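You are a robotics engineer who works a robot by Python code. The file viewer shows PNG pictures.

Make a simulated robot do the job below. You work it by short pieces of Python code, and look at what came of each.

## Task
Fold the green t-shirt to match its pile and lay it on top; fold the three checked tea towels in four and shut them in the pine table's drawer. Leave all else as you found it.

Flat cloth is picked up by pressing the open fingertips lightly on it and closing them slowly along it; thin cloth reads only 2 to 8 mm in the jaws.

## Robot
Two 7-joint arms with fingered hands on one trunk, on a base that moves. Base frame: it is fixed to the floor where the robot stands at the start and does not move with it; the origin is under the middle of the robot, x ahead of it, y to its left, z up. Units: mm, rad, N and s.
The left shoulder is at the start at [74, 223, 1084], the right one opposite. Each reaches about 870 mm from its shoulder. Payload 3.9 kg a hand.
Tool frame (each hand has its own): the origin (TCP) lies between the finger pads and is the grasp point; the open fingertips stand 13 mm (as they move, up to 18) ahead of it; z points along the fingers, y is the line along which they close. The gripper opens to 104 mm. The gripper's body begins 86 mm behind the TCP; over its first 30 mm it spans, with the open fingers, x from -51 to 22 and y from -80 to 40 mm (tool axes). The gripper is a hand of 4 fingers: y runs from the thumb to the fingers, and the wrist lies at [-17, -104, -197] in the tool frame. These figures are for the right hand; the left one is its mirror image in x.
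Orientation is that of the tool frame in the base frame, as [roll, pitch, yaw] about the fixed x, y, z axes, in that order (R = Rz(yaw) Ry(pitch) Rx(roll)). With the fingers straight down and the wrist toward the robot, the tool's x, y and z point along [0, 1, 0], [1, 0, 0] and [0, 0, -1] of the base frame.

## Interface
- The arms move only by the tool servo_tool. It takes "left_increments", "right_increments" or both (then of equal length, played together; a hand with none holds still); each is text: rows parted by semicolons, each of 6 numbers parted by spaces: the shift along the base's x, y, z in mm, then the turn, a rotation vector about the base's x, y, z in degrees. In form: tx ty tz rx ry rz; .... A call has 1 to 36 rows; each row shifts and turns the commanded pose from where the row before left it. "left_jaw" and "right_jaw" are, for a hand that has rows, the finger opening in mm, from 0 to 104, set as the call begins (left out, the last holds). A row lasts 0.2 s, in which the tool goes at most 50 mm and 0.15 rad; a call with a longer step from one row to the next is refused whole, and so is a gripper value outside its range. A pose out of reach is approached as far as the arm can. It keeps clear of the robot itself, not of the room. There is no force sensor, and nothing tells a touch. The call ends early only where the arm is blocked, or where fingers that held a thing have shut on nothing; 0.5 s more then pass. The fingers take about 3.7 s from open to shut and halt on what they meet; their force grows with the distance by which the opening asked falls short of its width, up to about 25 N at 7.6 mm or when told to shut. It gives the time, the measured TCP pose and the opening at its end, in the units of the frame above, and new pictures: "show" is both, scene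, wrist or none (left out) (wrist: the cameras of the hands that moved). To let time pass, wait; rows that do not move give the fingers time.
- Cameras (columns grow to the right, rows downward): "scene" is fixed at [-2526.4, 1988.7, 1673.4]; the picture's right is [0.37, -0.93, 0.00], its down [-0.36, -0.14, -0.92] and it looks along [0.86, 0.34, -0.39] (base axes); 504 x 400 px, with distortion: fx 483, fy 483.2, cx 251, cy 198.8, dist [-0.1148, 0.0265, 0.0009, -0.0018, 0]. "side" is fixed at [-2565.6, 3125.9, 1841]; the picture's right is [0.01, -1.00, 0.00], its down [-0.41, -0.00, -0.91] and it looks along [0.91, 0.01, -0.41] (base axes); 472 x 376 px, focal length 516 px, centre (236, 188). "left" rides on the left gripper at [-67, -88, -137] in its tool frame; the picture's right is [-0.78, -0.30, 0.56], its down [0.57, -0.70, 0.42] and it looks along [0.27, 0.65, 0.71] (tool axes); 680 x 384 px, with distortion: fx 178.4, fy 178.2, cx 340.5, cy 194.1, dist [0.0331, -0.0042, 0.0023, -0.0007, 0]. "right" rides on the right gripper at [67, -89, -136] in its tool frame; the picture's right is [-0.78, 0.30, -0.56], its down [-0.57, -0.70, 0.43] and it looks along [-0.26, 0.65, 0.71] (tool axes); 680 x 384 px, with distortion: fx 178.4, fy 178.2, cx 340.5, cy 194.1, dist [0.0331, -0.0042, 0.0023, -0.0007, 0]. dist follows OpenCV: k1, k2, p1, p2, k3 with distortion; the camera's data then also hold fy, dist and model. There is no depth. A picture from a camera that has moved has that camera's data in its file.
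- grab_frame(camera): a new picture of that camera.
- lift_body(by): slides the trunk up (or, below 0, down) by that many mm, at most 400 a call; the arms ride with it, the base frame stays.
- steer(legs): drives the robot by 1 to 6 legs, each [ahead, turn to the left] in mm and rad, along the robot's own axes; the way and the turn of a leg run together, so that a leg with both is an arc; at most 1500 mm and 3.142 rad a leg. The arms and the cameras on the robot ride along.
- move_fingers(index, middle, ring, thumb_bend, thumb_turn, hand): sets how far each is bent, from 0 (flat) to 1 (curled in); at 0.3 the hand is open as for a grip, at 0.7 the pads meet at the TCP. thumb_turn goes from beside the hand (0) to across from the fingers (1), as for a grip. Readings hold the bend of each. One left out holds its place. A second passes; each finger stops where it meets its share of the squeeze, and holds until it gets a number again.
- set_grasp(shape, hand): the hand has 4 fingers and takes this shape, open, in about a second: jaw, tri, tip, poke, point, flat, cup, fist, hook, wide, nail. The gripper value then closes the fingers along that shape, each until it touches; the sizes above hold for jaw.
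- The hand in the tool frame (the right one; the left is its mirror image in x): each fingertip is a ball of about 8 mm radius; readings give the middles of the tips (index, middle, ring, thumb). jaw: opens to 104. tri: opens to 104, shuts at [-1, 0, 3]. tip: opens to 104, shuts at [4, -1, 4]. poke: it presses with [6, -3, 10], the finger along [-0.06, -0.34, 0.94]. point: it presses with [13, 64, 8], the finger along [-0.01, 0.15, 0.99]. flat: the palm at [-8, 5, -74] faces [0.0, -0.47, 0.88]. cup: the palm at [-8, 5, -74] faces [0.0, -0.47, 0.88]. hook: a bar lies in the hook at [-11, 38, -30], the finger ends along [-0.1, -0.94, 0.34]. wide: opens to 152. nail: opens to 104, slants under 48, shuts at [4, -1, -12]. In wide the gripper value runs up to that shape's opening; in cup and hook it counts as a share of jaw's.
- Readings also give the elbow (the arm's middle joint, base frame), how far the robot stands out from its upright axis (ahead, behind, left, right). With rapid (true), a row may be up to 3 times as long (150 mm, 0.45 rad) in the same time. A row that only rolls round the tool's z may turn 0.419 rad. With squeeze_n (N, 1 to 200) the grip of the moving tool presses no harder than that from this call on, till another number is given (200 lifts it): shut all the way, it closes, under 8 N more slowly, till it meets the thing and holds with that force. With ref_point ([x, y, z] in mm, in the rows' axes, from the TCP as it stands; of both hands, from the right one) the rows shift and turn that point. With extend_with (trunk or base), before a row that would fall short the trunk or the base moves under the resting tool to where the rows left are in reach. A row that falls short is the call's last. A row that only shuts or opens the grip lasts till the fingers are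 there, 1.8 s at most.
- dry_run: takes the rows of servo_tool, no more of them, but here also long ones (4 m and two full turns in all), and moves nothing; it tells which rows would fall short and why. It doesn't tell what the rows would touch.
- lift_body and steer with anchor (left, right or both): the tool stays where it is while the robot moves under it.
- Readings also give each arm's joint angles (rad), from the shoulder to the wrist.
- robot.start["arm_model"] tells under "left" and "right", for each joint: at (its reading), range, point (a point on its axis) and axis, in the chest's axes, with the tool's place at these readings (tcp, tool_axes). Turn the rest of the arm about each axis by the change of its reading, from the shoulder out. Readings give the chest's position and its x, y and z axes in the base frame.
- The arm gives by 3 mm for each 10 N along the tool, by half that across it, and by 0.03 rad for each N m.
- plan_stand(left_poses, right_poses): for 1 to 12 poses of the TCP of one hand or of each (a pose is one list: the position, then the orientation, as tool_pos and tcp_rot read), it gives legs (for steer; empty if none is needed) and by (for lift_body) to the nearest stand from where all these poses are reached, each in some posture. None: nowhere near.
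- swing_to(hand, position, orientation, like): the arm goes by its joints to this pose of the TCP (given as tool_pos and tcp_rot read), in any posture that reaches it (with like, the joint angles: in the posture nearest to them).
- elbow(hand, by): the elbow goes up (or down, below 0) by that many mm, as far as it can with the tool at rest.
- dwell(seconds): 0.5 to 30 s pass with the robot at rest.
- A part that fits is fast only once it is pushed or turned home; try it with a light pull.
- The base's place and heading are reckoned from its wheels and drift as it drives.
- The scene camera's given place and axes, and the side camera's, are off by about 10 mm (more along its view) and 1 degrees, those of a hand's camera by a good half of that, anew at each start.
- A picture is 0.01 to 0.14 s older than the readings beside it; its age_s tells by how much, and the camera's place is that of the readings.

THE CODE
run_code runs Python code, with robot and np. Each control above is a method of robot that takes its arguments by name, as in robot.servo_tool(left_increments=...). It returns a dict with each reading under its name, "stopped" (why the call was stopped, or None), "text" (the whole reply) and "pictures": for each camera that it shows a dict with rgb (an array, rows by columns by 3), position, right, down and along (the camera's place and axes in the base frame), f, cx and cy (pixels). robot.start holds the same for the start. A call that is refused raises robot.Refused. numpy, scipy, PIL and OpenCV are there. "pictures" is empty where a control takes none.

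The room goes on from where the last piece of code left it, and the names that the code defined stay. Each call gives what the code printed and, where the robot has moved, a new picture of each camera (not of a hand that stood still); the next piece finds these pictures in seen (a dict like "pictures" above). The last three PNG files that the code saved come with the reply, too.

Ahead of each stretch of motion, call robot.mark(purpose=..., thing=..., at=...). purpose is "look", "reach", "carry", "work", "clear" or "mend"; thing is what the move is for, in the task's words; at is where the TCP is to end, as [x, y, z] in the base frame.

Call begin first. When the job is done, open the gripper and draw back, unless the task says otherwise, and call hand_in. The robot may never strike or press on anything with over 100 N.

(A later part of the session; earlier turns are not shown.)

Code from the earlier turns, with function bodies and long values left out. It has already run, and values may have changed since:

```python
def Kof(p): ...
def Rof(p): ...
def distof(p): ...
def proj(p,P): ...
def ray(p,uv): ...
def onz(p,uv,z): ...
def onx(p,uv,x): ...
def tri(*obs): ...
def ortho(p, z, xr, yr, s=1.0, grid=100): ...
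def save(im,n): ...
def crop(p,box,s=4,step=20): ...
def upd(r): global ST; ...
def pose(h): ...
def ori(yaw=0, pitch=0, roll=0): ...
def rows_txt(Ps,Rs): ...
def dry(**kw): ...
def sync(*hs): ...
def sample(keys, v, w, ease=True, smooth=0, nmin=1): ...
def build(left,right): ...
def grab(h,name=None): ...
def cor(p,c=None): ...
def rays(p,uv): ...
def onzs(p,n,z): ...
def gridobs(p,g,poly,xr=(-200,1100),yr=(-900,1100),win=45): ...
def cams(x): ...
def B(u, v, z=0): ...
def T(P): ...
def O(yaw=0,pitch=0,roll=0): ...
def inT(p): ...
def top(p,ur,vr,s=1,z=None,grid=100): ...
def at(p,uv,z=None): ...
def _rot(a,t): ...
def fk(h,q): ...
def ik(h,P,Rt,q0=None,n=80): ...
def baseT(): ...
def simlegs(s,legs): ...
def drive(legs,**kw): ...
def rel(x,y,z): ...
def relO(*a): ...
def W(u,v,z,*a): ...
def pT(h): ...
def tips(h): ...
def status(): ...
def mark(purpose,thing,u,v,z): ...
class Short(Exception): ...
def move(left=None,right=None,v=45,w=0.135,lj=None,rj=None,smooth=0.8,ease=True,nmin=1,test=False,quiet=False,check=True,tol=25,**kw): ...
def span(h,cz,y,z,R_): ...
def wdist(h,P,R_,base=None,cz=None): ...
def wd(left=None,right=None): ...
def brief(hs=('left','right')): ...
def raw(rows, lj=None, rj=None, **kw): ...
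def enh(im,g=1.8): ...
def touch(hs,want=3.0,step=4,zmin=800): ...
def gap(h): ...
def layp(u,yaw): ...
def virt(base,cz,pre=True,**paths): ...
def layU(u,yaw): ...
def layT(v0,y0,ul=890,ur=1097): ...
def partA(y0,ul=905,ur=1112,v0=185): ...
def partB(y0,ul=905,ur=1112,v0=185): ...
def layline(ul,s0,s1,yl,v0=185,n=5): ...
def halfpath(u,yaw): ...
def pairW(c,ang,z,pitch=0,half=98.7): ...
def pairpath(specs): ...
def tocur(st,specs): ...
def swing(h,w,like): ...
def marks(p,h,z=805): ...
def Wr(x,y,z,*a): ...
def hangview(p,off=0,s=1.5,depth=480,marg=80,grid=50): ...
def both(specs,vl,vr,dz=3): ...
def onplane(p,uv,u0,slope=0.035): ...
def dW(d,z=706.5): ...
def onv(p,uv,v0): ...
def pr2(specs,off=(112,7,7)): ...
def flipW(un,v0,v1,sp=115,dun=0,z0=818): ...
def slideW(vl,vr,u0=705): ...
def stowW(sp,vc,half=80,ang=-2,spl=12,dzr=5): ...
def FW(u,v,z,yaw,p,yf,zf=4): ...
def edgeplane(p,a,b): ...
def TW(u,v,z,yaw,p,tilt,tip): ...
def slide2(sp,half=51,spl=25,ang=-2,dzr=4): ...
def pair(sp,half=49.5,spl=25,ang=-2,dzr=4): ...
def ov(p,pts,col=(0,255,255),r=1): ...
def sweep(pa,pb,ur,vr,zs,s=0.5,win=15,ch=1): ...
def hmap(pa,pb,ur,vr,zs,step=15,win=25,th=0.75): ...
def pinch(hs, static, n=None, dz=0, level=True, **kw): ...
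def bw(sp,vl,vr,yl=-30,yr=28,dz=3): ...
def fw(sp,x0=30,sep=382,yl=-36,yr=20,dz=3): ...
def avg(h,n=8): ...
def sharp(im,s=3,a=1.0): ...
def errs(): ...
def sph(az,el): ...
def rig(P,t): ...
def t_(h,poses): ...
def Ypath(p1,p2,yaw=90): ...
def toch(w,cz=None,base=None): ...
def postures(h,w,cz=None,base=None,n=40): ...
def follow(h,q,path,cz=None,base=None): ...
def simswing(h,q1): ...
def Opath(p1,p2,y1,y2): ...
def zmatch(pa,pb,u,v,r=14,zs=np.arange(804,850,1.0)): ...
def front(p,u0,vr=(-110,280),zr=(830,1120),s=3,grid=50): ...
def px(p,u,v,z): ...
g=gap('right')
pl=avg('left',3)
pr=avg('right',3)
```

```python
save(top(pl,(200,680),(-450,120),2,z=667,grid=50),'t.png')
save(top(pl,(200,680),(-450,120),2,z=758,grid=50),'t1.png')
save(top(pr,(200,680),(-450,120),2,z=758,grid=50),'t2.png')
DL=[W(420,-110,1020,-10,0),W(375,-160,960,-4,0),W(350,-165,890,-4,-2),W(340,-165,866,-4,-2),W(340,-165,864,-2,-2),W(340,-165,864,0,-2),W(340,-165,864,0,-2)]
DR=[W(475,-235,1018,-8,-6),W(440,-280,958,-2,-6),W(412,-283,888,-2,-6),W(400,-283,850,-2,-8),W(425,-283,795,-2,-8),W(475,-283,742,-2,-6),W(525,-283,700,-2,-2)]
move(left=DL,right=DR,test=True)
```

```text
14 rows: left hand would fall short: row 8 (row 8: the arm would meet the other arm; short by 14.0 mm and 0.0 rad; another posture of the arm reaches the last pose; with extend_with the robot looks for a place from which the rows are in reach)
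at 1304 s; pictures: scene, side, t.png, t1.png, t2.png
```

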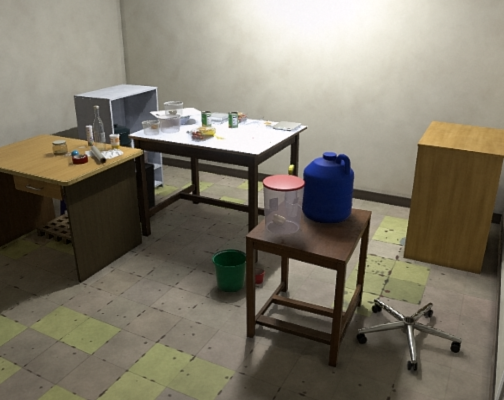

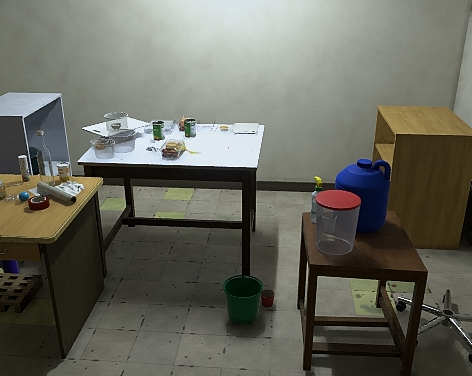

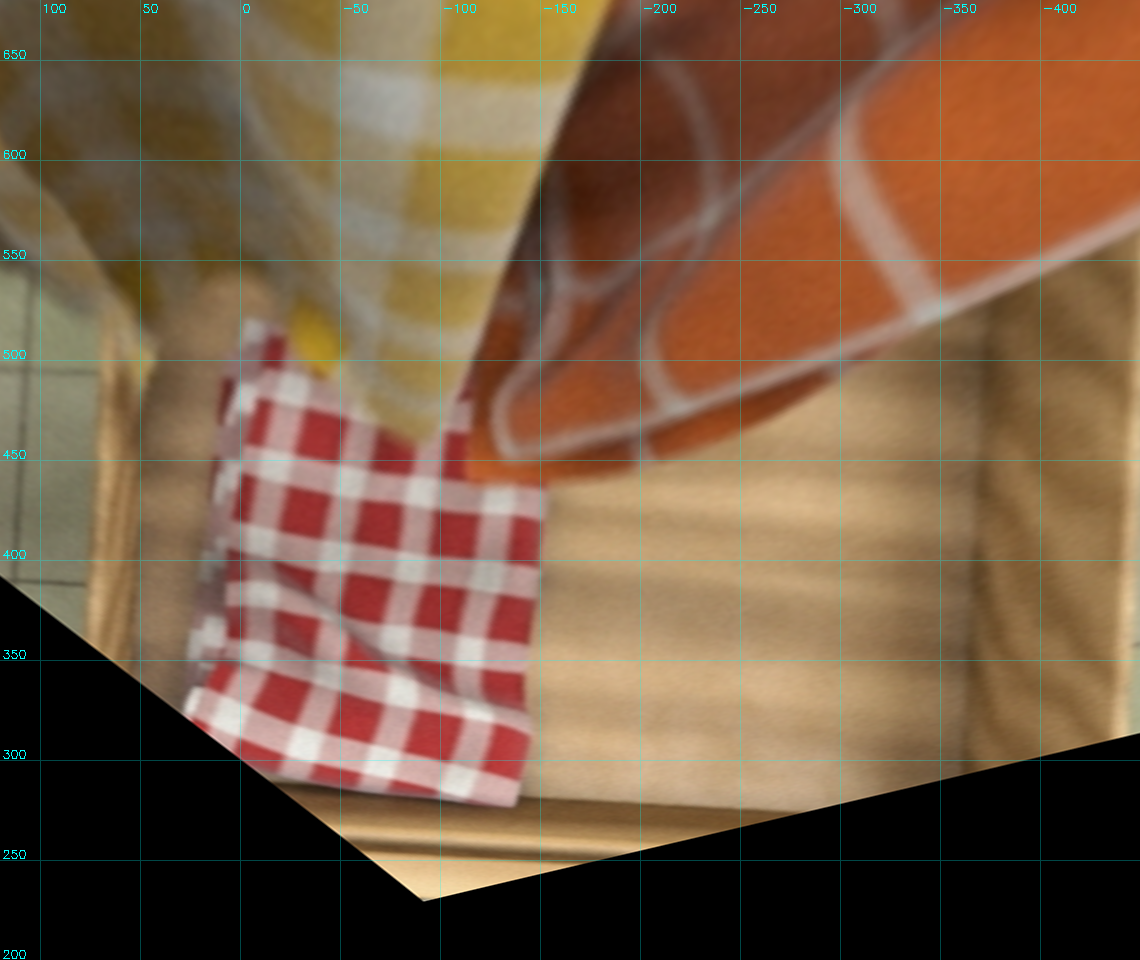

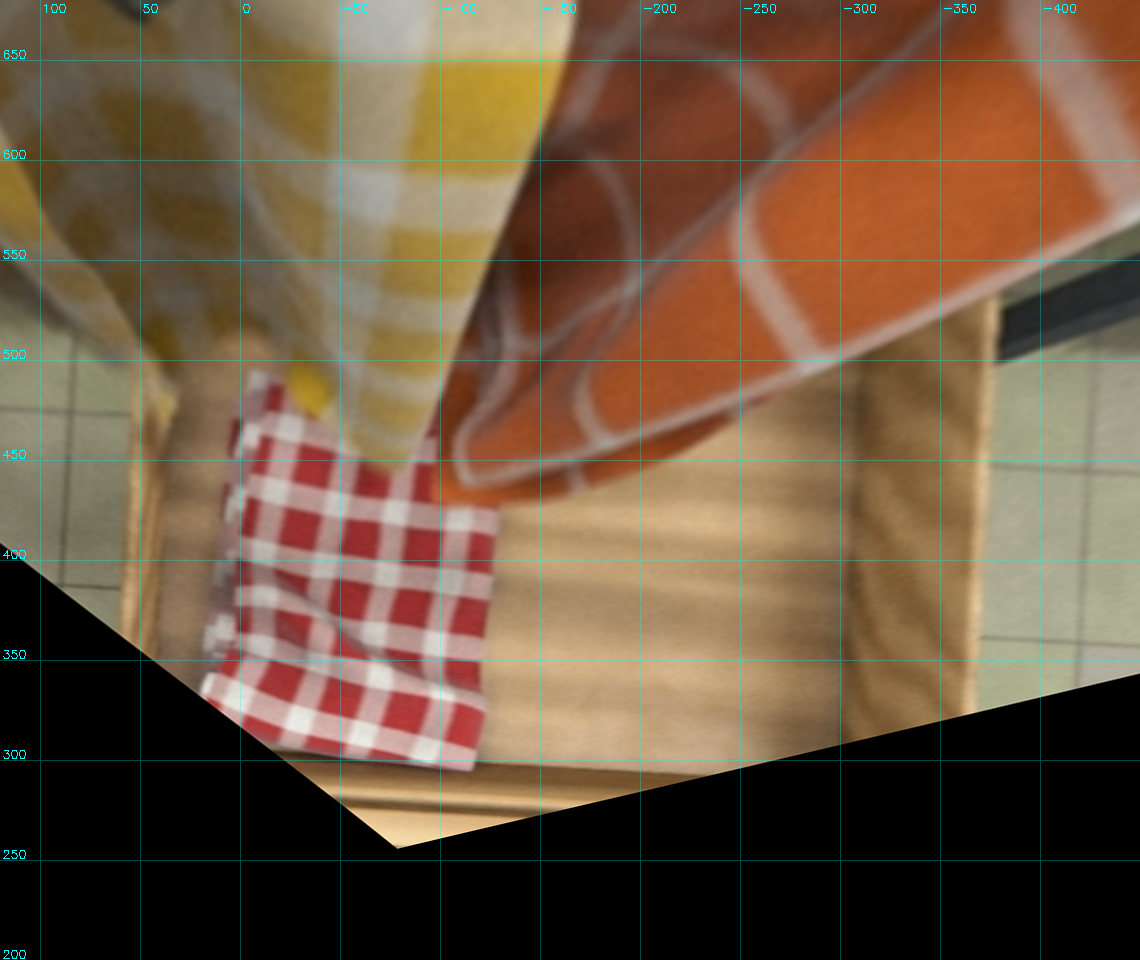

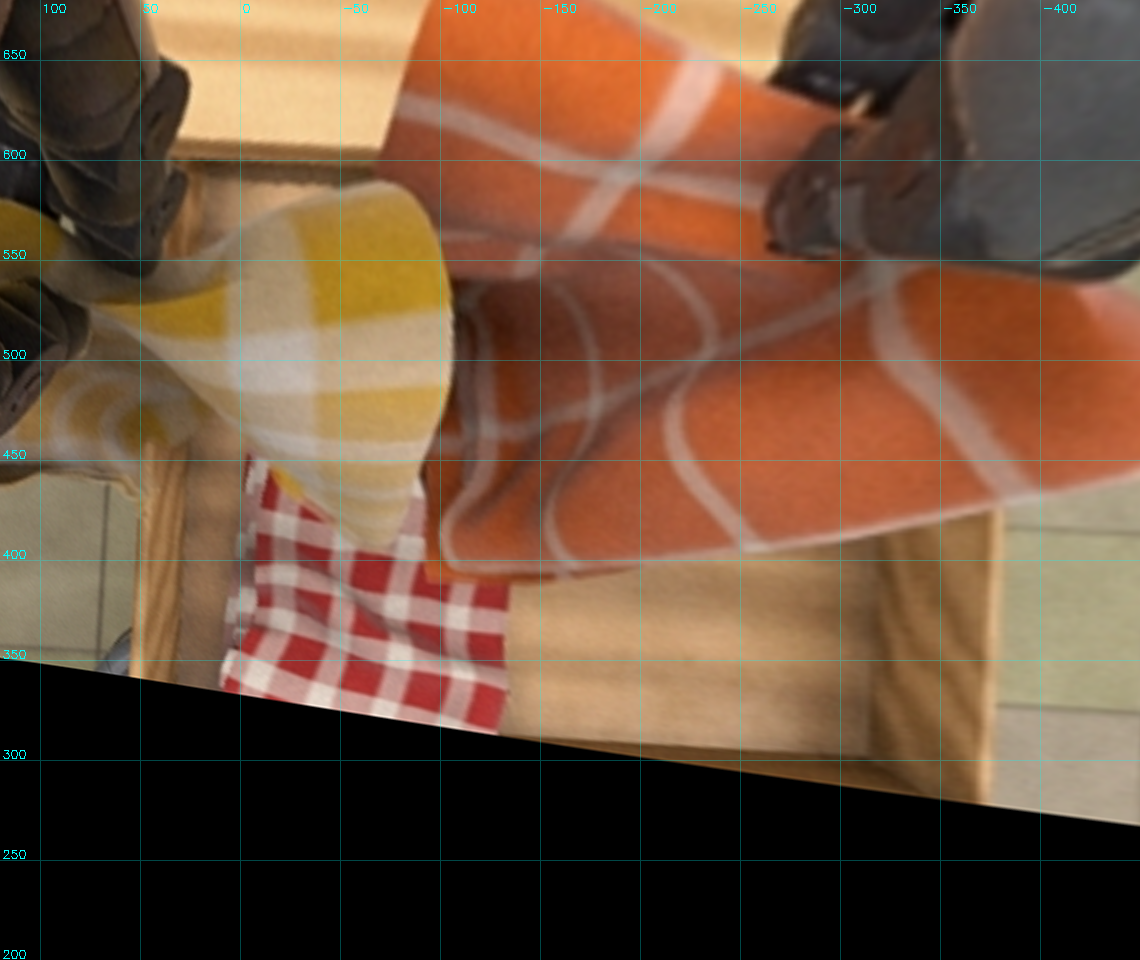

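```python
DL=[W(430,-120,1020,-12,2),W(385,-185,960,-8,0),W(355,-195,895,-8,-2)]
DR=[W(480,-250,1018,-4,-6),W(445,-308,958,8,-6),W(418,-318,893,10,-6)]
DL2=[W(346,-195,872,-8,-2),W(344,-192,868,-6,-2),W(344,-190,868,-4,-2),W(344,-190,868,-2,-2)]
DR2=[W(408,-315,852,10,-8),W(428,-300,797,8,-8),W(475,-286,744,3,-6),W(522,-278,702,-2,-2)]
if move(left=DL+DL2,right=DR+DR2,test=True):
    mark('carry','yellow and orange tea towels',418,-318,893)
    move(left=DL,right=DR,v=35)
    upd(robot.dwell(seconds=0.5))
    pl=avg('left',3); pr=avg('right',3)
    save(crop(dict(pl,rgb=enh(sharp(pl['rgb'],1.5),0.8)),(280,20,640,384),3),'l.png')
    save(crop(dict(pr,rgb=enh(sharp(pr['rgb'],1.5),0.7)),(100,130,440,384),3.5),'r.png')
```

```text
14 rows: every row is in reach
L T [ 355.9 -194.9  893.7] err [ 0.9  0.1 -1.3] rerr 0.2 w 0.0 elb [ 432.  139. 1145.] q [1.51, 0.39, -1.52, 1.98, 0.95, -1.71, 2.21]
   tips [[-7.1, 6.6, 4.2], [11.8, 7.5, 2.8], [29.4, 1.6, 0.1], [-0.8, -11.0, 3.1]]
R T [ 418.3 -317.8  892. ] err [ 0.3  0.2 -1. ] rerr 0.5 w 0.0 elb [  16. -417. 1217.] q [1.48, 1.44, -1.69, 2.09, 1.37, -0.67, 0.46]
   tips [[6.6, 7.3, 4.8], [-11.7, 5.8, 5.2], [-28.3, 1.4, 1.7], [-0.6, -9.8, 4.1]]
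t 1308.0 baseT [ -1.7 101.2] -25.0 chest z 1141.7
at 1309 s; pictures: scene, right, left, side, l.png, r.png
```

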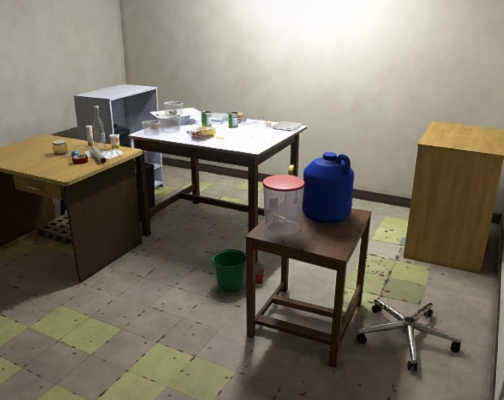

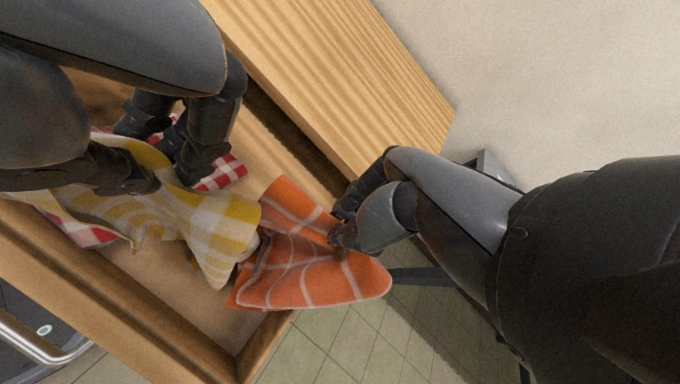

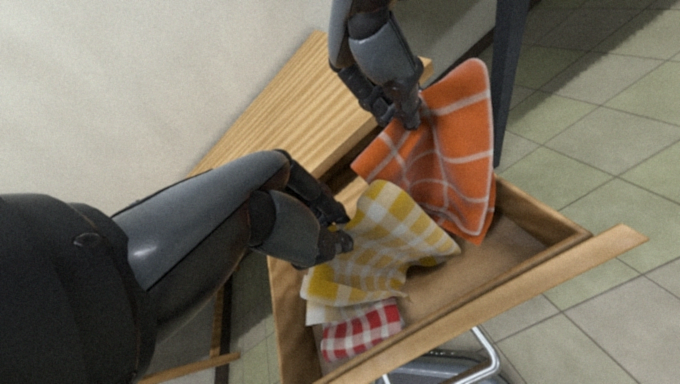

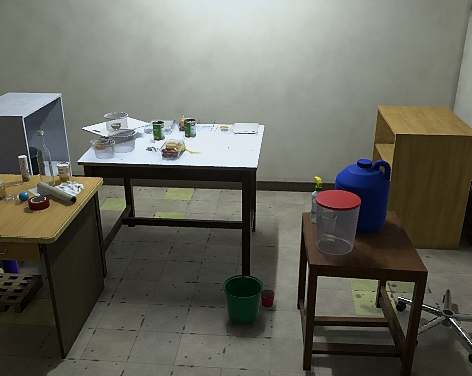

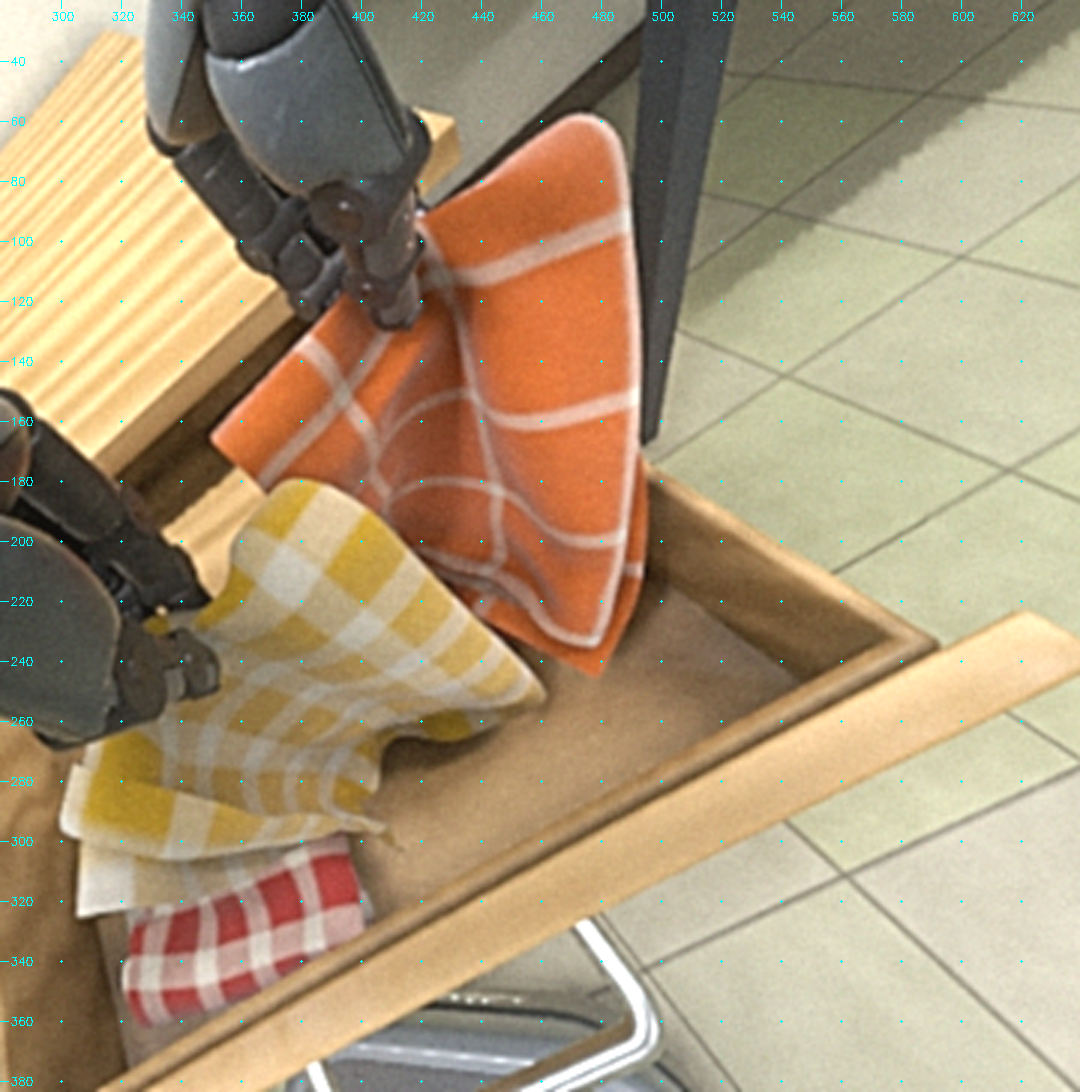

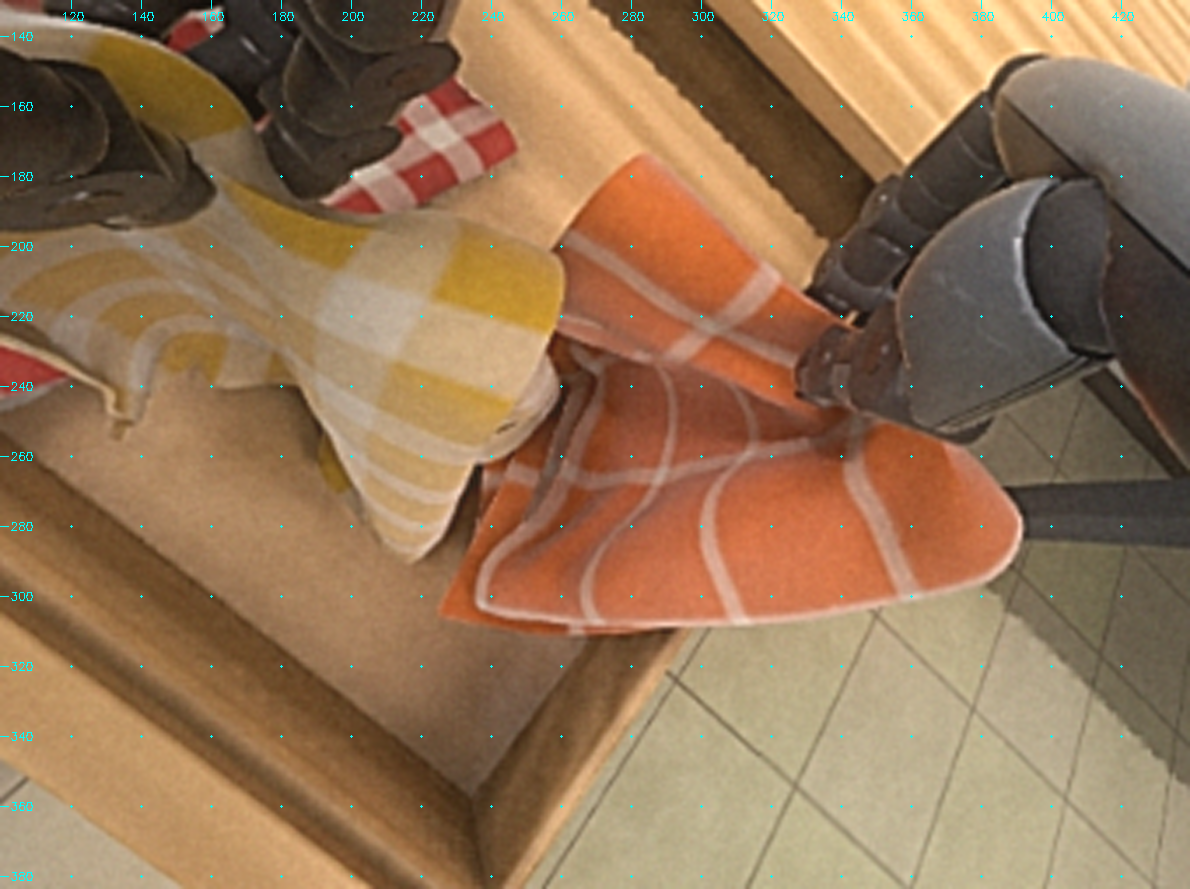

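```python
for n,a,b in [('or bottom R',(479,244),(225,305)),('or top-layer R',(478,234),(236,303)),('yel bottom R',(461,253),(218,290)),('yel bottom L',(413,303),(134,255)),('or stripe mid',(445,211),(256,266)),('floor corner',(552,250),(234,358))]:
    X,e=tri((inT(pl),a),(inT(pr),b)); print(n,X.round(),e.round(1))
print(at(pl,(552,250),667).round(),at(pr,(234,358),667).round(),at(pl,(505,216),667).round(),at(pr,(268,312),667).round())
print('table edge',at(pr,(313,140),803).round(),at(pr,(355,175),803).round(),'apron',at(pr,(290,160),667).round())
```

```text
or bottom R [ 313. -302.  693.] [0.3 0.3]
or top-layer R [ 322. -311.  703.] [0.2 0.2]
yel bottom R [ 321. -280.  658.] [1.7 1.7]
yel bottom L [ 301. -167.  674.] [1.2 1.2]
or stripe mid [ 367. -298.  730.] [2.8 2.8]
floor corner [ 265. -374.  627.] [0. 0.]
[ 266. -362.  667.] [ 272. -364.  667.] [ 327. -364.  667.] [ 335. -366.  667.]
table edge [ 559. -220.  803.] [ 572. -317.  803.] apron [ 589. -195.  667.]
at 1309 s; pictures: none, as the robot has not moved
```

```python
save(top(pl,(450,750),(-500,50),2,z=803,grid=20),'t.png')
save(top(pr,(450,750),(-500,50),2,z=803,grid=20),'t2.png')
```

```text
at 1309 s; pictures: t.png, t2.png
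```

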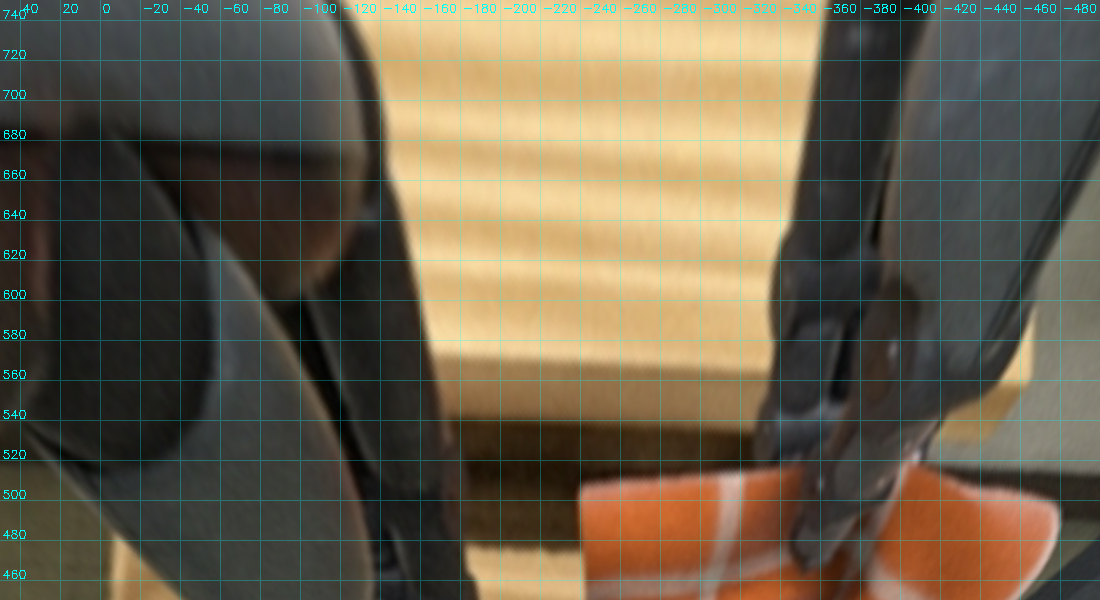

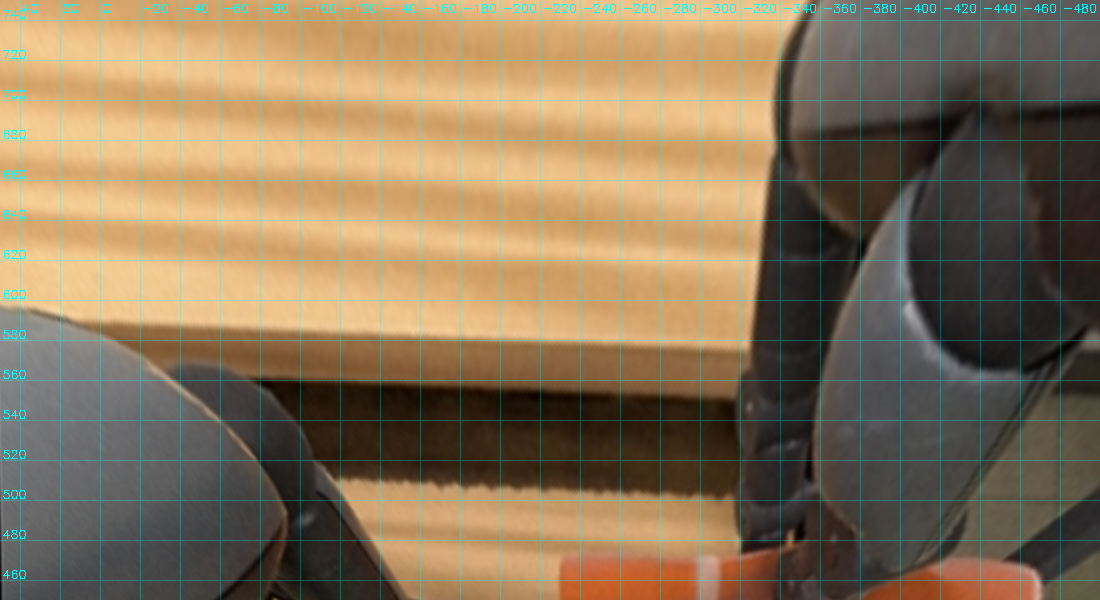

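```python
DL2=[W(340,-192,892,-8,0),W(336,-190,886,-8,0),W(336,-188,880,-6,0),W(336,-186,876,-4,0),W(336,-184,876,-2,0),W(336,-184,876,-2,0)]
DR2=[W(388,-318,888,12,-6),W(382,-316,850,12,-8),W(410,-300,797,8,-8),W(462,-286,748,3,-4),W(503,-280,716,0,3),W(525,-277,700,-2,8)]
if move(left=DL2,right=DR2,test=True):
    mark('carry','orange tea towel',525,-277,700)
    move(left=DL2,right=DR2,v=20)
    pl=avg('left',4); pr=avg('right',4)
    save(crop(dict(pl,rgb=enh(sharp(pl['rgb'],1.5),0.8)),(280,20,640,384),3),'l.png')
    save(top(pr,(260,620),(-420,-100),3,z=678,grid=20),'t2.png')
    print(gap('left'),gap('right'))
```

```text
8 rows: every row is in reach
L T [ 337.2 -183.9  875.3] err [ 1.2  0.1 -0.7] rerr 0.3 w 0.0 elb [ 425.  126. 1133.] q [1.5, 0.33, -1.56, 1.99, 0.95, -1.8, 2.37]
   tips [[-7.1, 6.6, 4.2], [11.8, 7.5, 2.8], [29.4, 1.6, 0.1], [0.0, -11.4, 3.4]]
R T [ 526.4 -277.1  699.6] err [ 1.4 -0.1 -0.4] rerr 0.1 w 0.0 elb [  90. -375. 1026.] q [0.87, 0.86, -1.46, 1.5, 0.29, -0.47, 1.21]
   tips [[6.6, 7.3, 4.8], [-11.7, 5.8, 5.2], [-30.6, 1.2, 0.7], [-0.6, -9.8, 4.1]]
t 1313.9 baseT [ -1.7 101.2] -25.0 chest z 1139.8
(18.0, 18.9) (17.1, 15.6)
at 1314 s; pictures: scene, right, left, side, l.png, t2.png
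```

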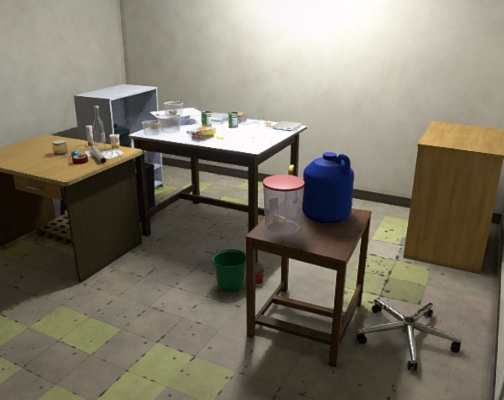

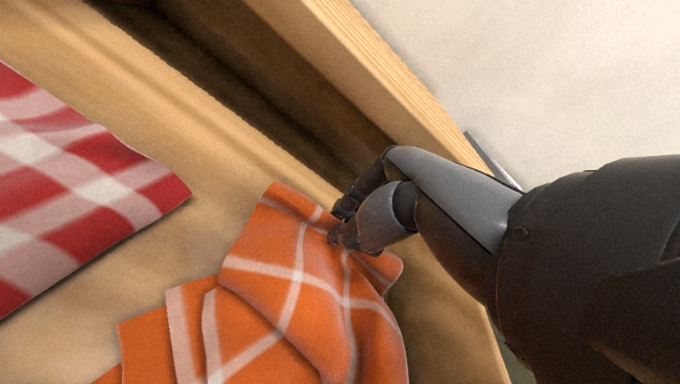

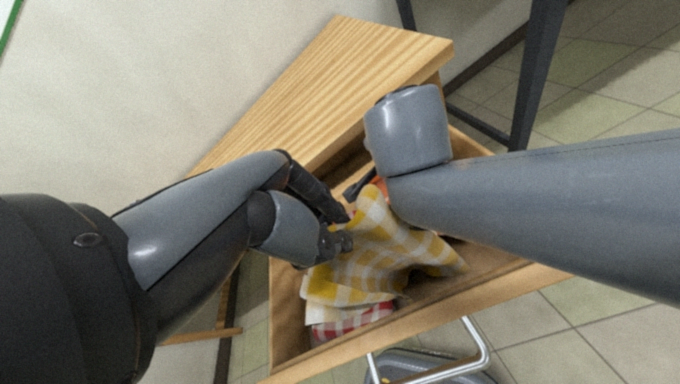

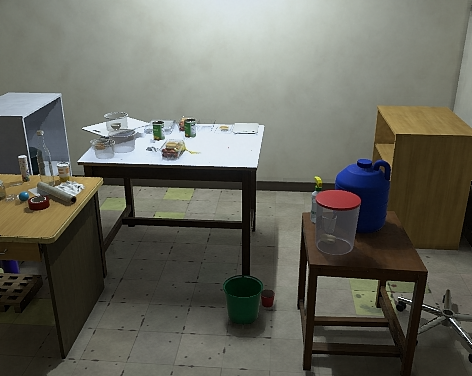

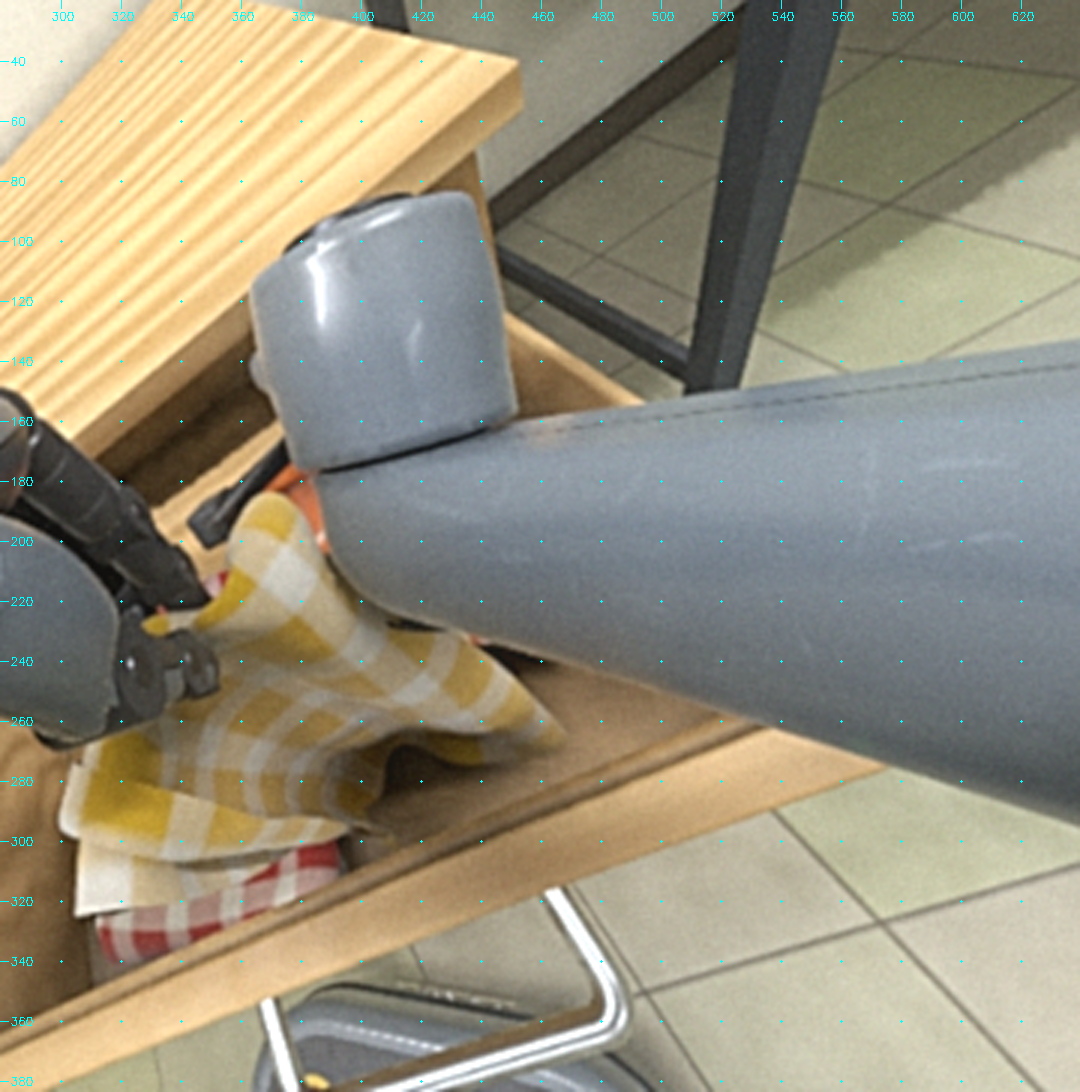

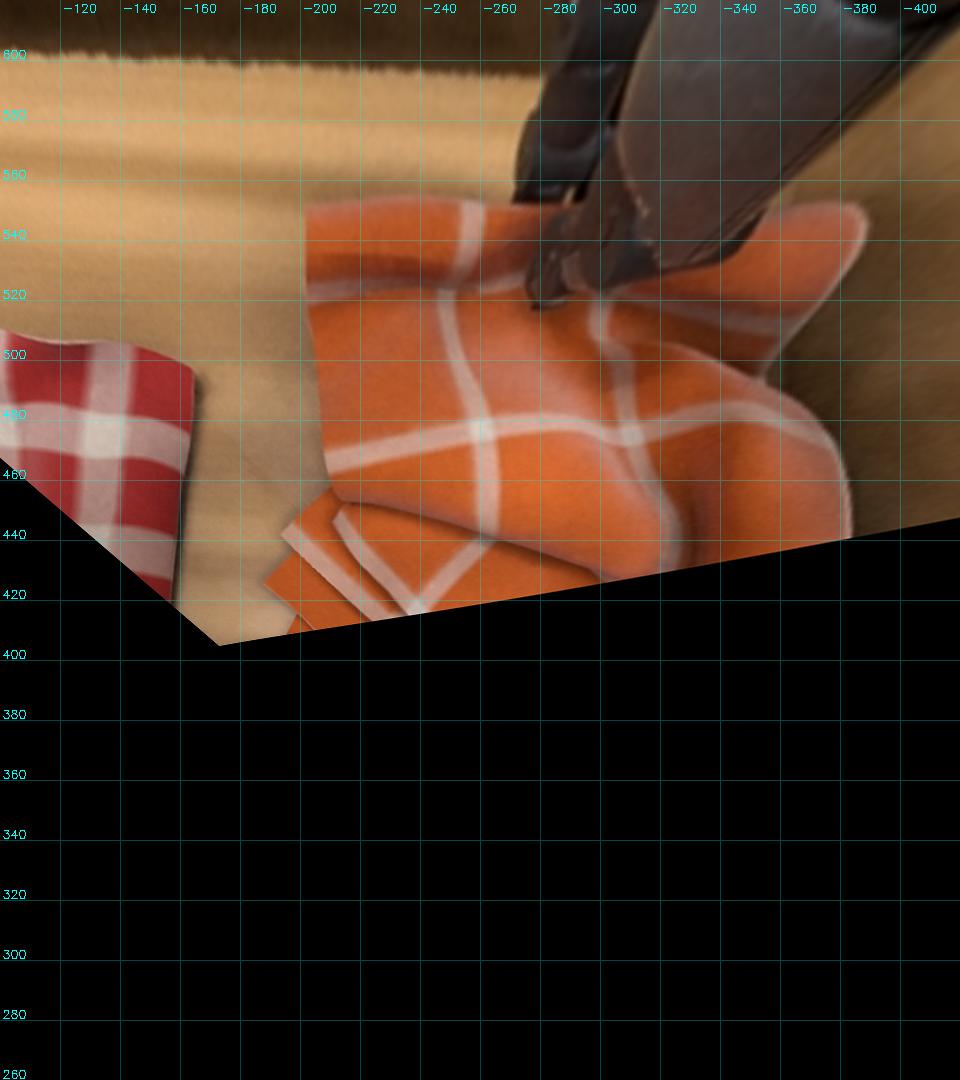

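```python
mark('work','orange tea towel',295,-185,925)
Lp=[W(312,-184,895,-2,0),W(296,-184,922,-2,0)]
if move(left=Lp,test=True):
    move(left=Lp,v=10); 
    pl=avg('left',4); pr=avg('right',4)
    save(crop(dict(pl,rgb=enh(sharp(pl['rgb'],1.5),0.7)),(280,120,560,384),4),'l.png')
    save(top(pr,(380,620),(-420,-100),3,z=678,grid=20),'t2.png')
    print(gap('left'),gap('right'))
```

```text
3 rows: every row is in reach
L T [ 297.1 -184.2  921.4] err [ 1.1 -0.2 -0.6] rerr 0.2 w 0.0 elb [ 409.  102. 1201.] q [1.74, 0.31, -1.54, 2.06, 1.2, -1.77, 2.5]
   tips [[-7.1, 6.6, 4.2], [11.8, 7.5, 2.8], [29.4, 1.6, 0.1], [0.0, -11.4, 3.4]]
R T [ 525.8 -277.   698.8] err [ 0.8 -0.  -1.2] rerr 0.1 w 0.0 elb [  90. -375. 1027.] q [0.87, 0.86, -1.47, 1.5, 0.28, -0.46, 1.23]
   tips [[6.6, 7.3, 4.8], [-11.7, 5.8, 5.2], [-30.6, 1.2, 0.7], [-0.6, -9.8, 4.1]]
t 1316.0 baseT [ -1.7 101.2] -25.0 chest z 1140.6
(18.0, 18.9) (17.1, 15.6)
at 1316 s; pictures: scene, left, side, l.png, t2.png
```

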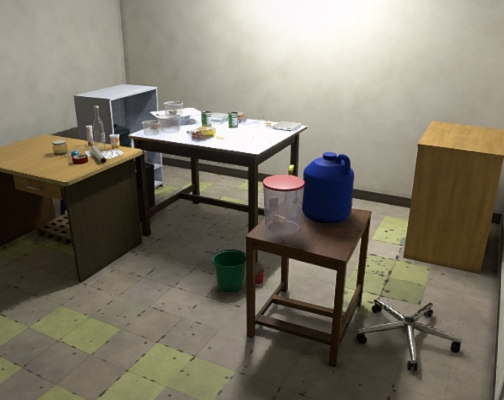

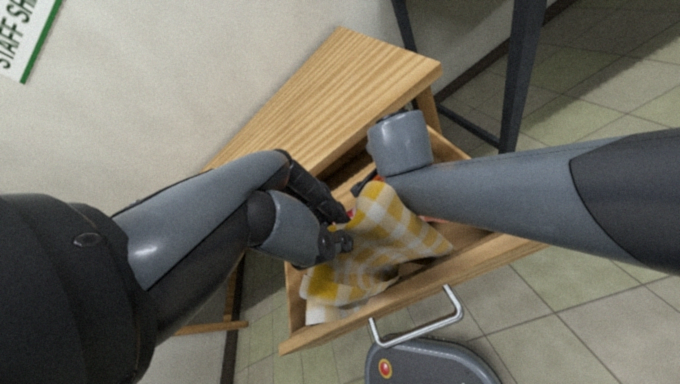

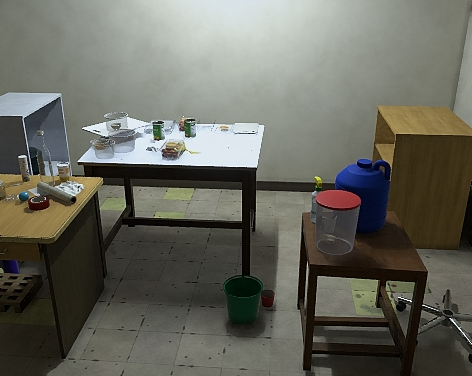

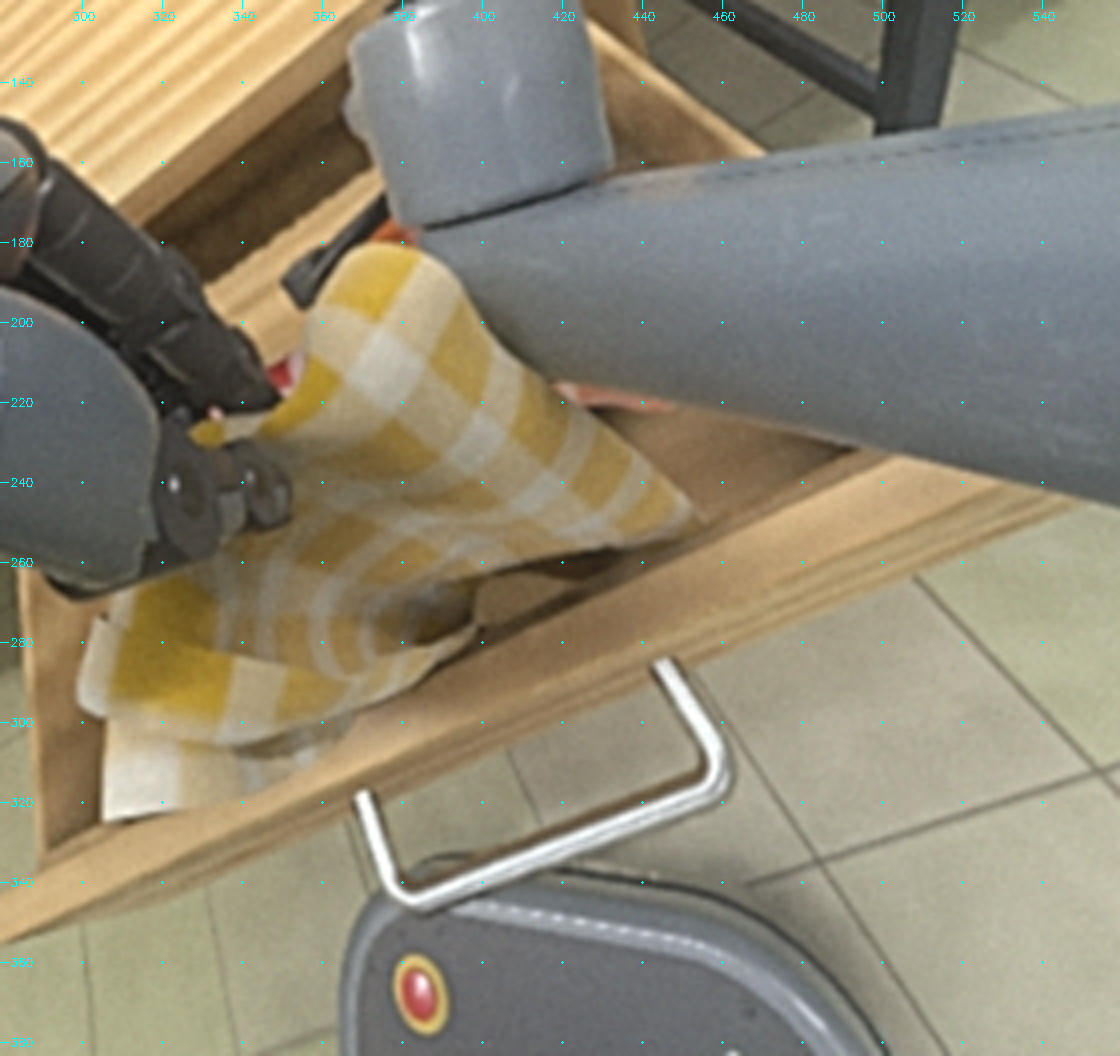

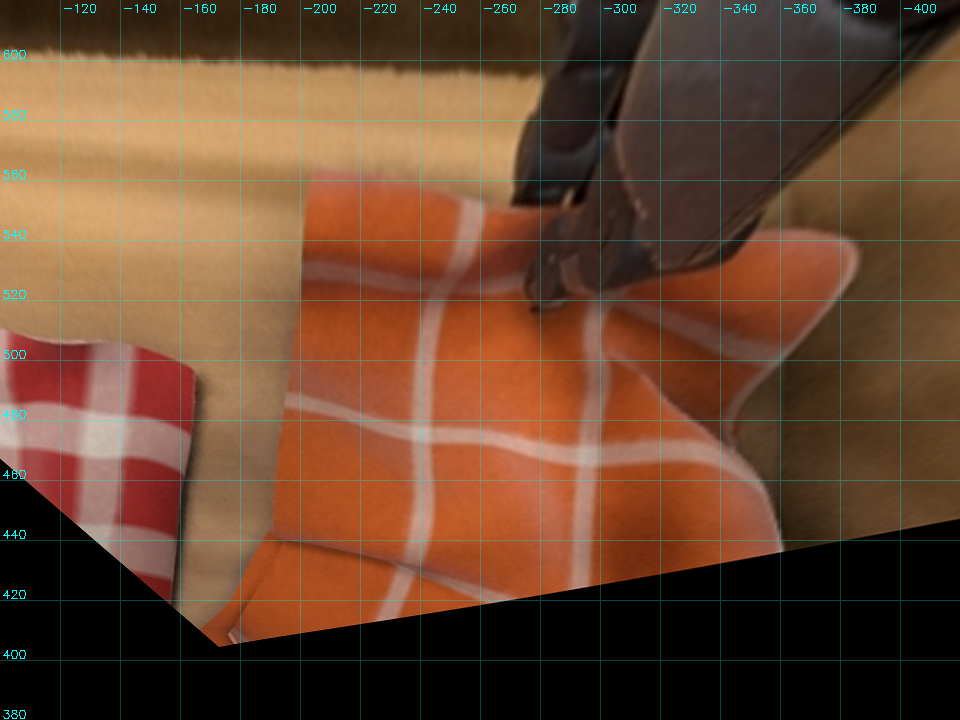

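```python
mark('work','orange tea towel',440,-282,835)
Lp=[W(296,-184,921,-2,0),W(296,-186,916,-2,0),W(298,-190,908,-4,0)]
Rp=[W(516,-277,730,0,4),W(490,-279,782,4,-4),W(440,-282,836,8,-10)]
if move(left=Lp,right=Rp,test=True):
    move(left=Lp,right=Rp,v=18); 
    pl=avg('left',4); pr=avg('right',4)
    save(crop(dict(pl,rgb=enh(sharp(pl['rgb'],1.5),0.7)),(280,100,560,364),4),'l.png')
    save(crop(dict(pr,rgb=enh(sharp(pr['rgb'],1.5),0.7)),(100,130,440,384),3.5),'r.png')
    print(gap('left'),gap('right'))
```

```text
6 rows: every row is in reach
L T [ 298.9 -190.6  906.8] err [ 0.9 -0.6 -1.2] rerr 0.4 w 0.0 elb [ 409.   98. 1196.] q [1.72, 0.29, -1.58, 2.03, 1.15, -1.74, 2.48]
   tips [[-7.1, 6.6, 4.2], [11.8, 7.5, 2.8], [29.4, 1.6, 0.1], [0.0, -11.4, 3.4]]
R T [ 440.7 -282.2  834.1] err [ 0.7 -0.2 -1.9] rerr 0.2 w 0.0 elb [  69. -411. 1189.] q [1.42, 1.23, -1.74, 1.99, 1.19, -0.68, 0.67]
   tips [[6.6, 7.3, 4.8], [-11.7, 5.8, 5.2], [-29.2, 0.6, 1.0], [-0.6, -9.8, 4.1]]
t 1318.8 baseT [ -1.7 101.2] -25.0 chest z 1142.4
(18.0, 18.9) (17.1, 15.6)
at 1319 s; pictures: scene, right, left, side, l.png, r.png
```

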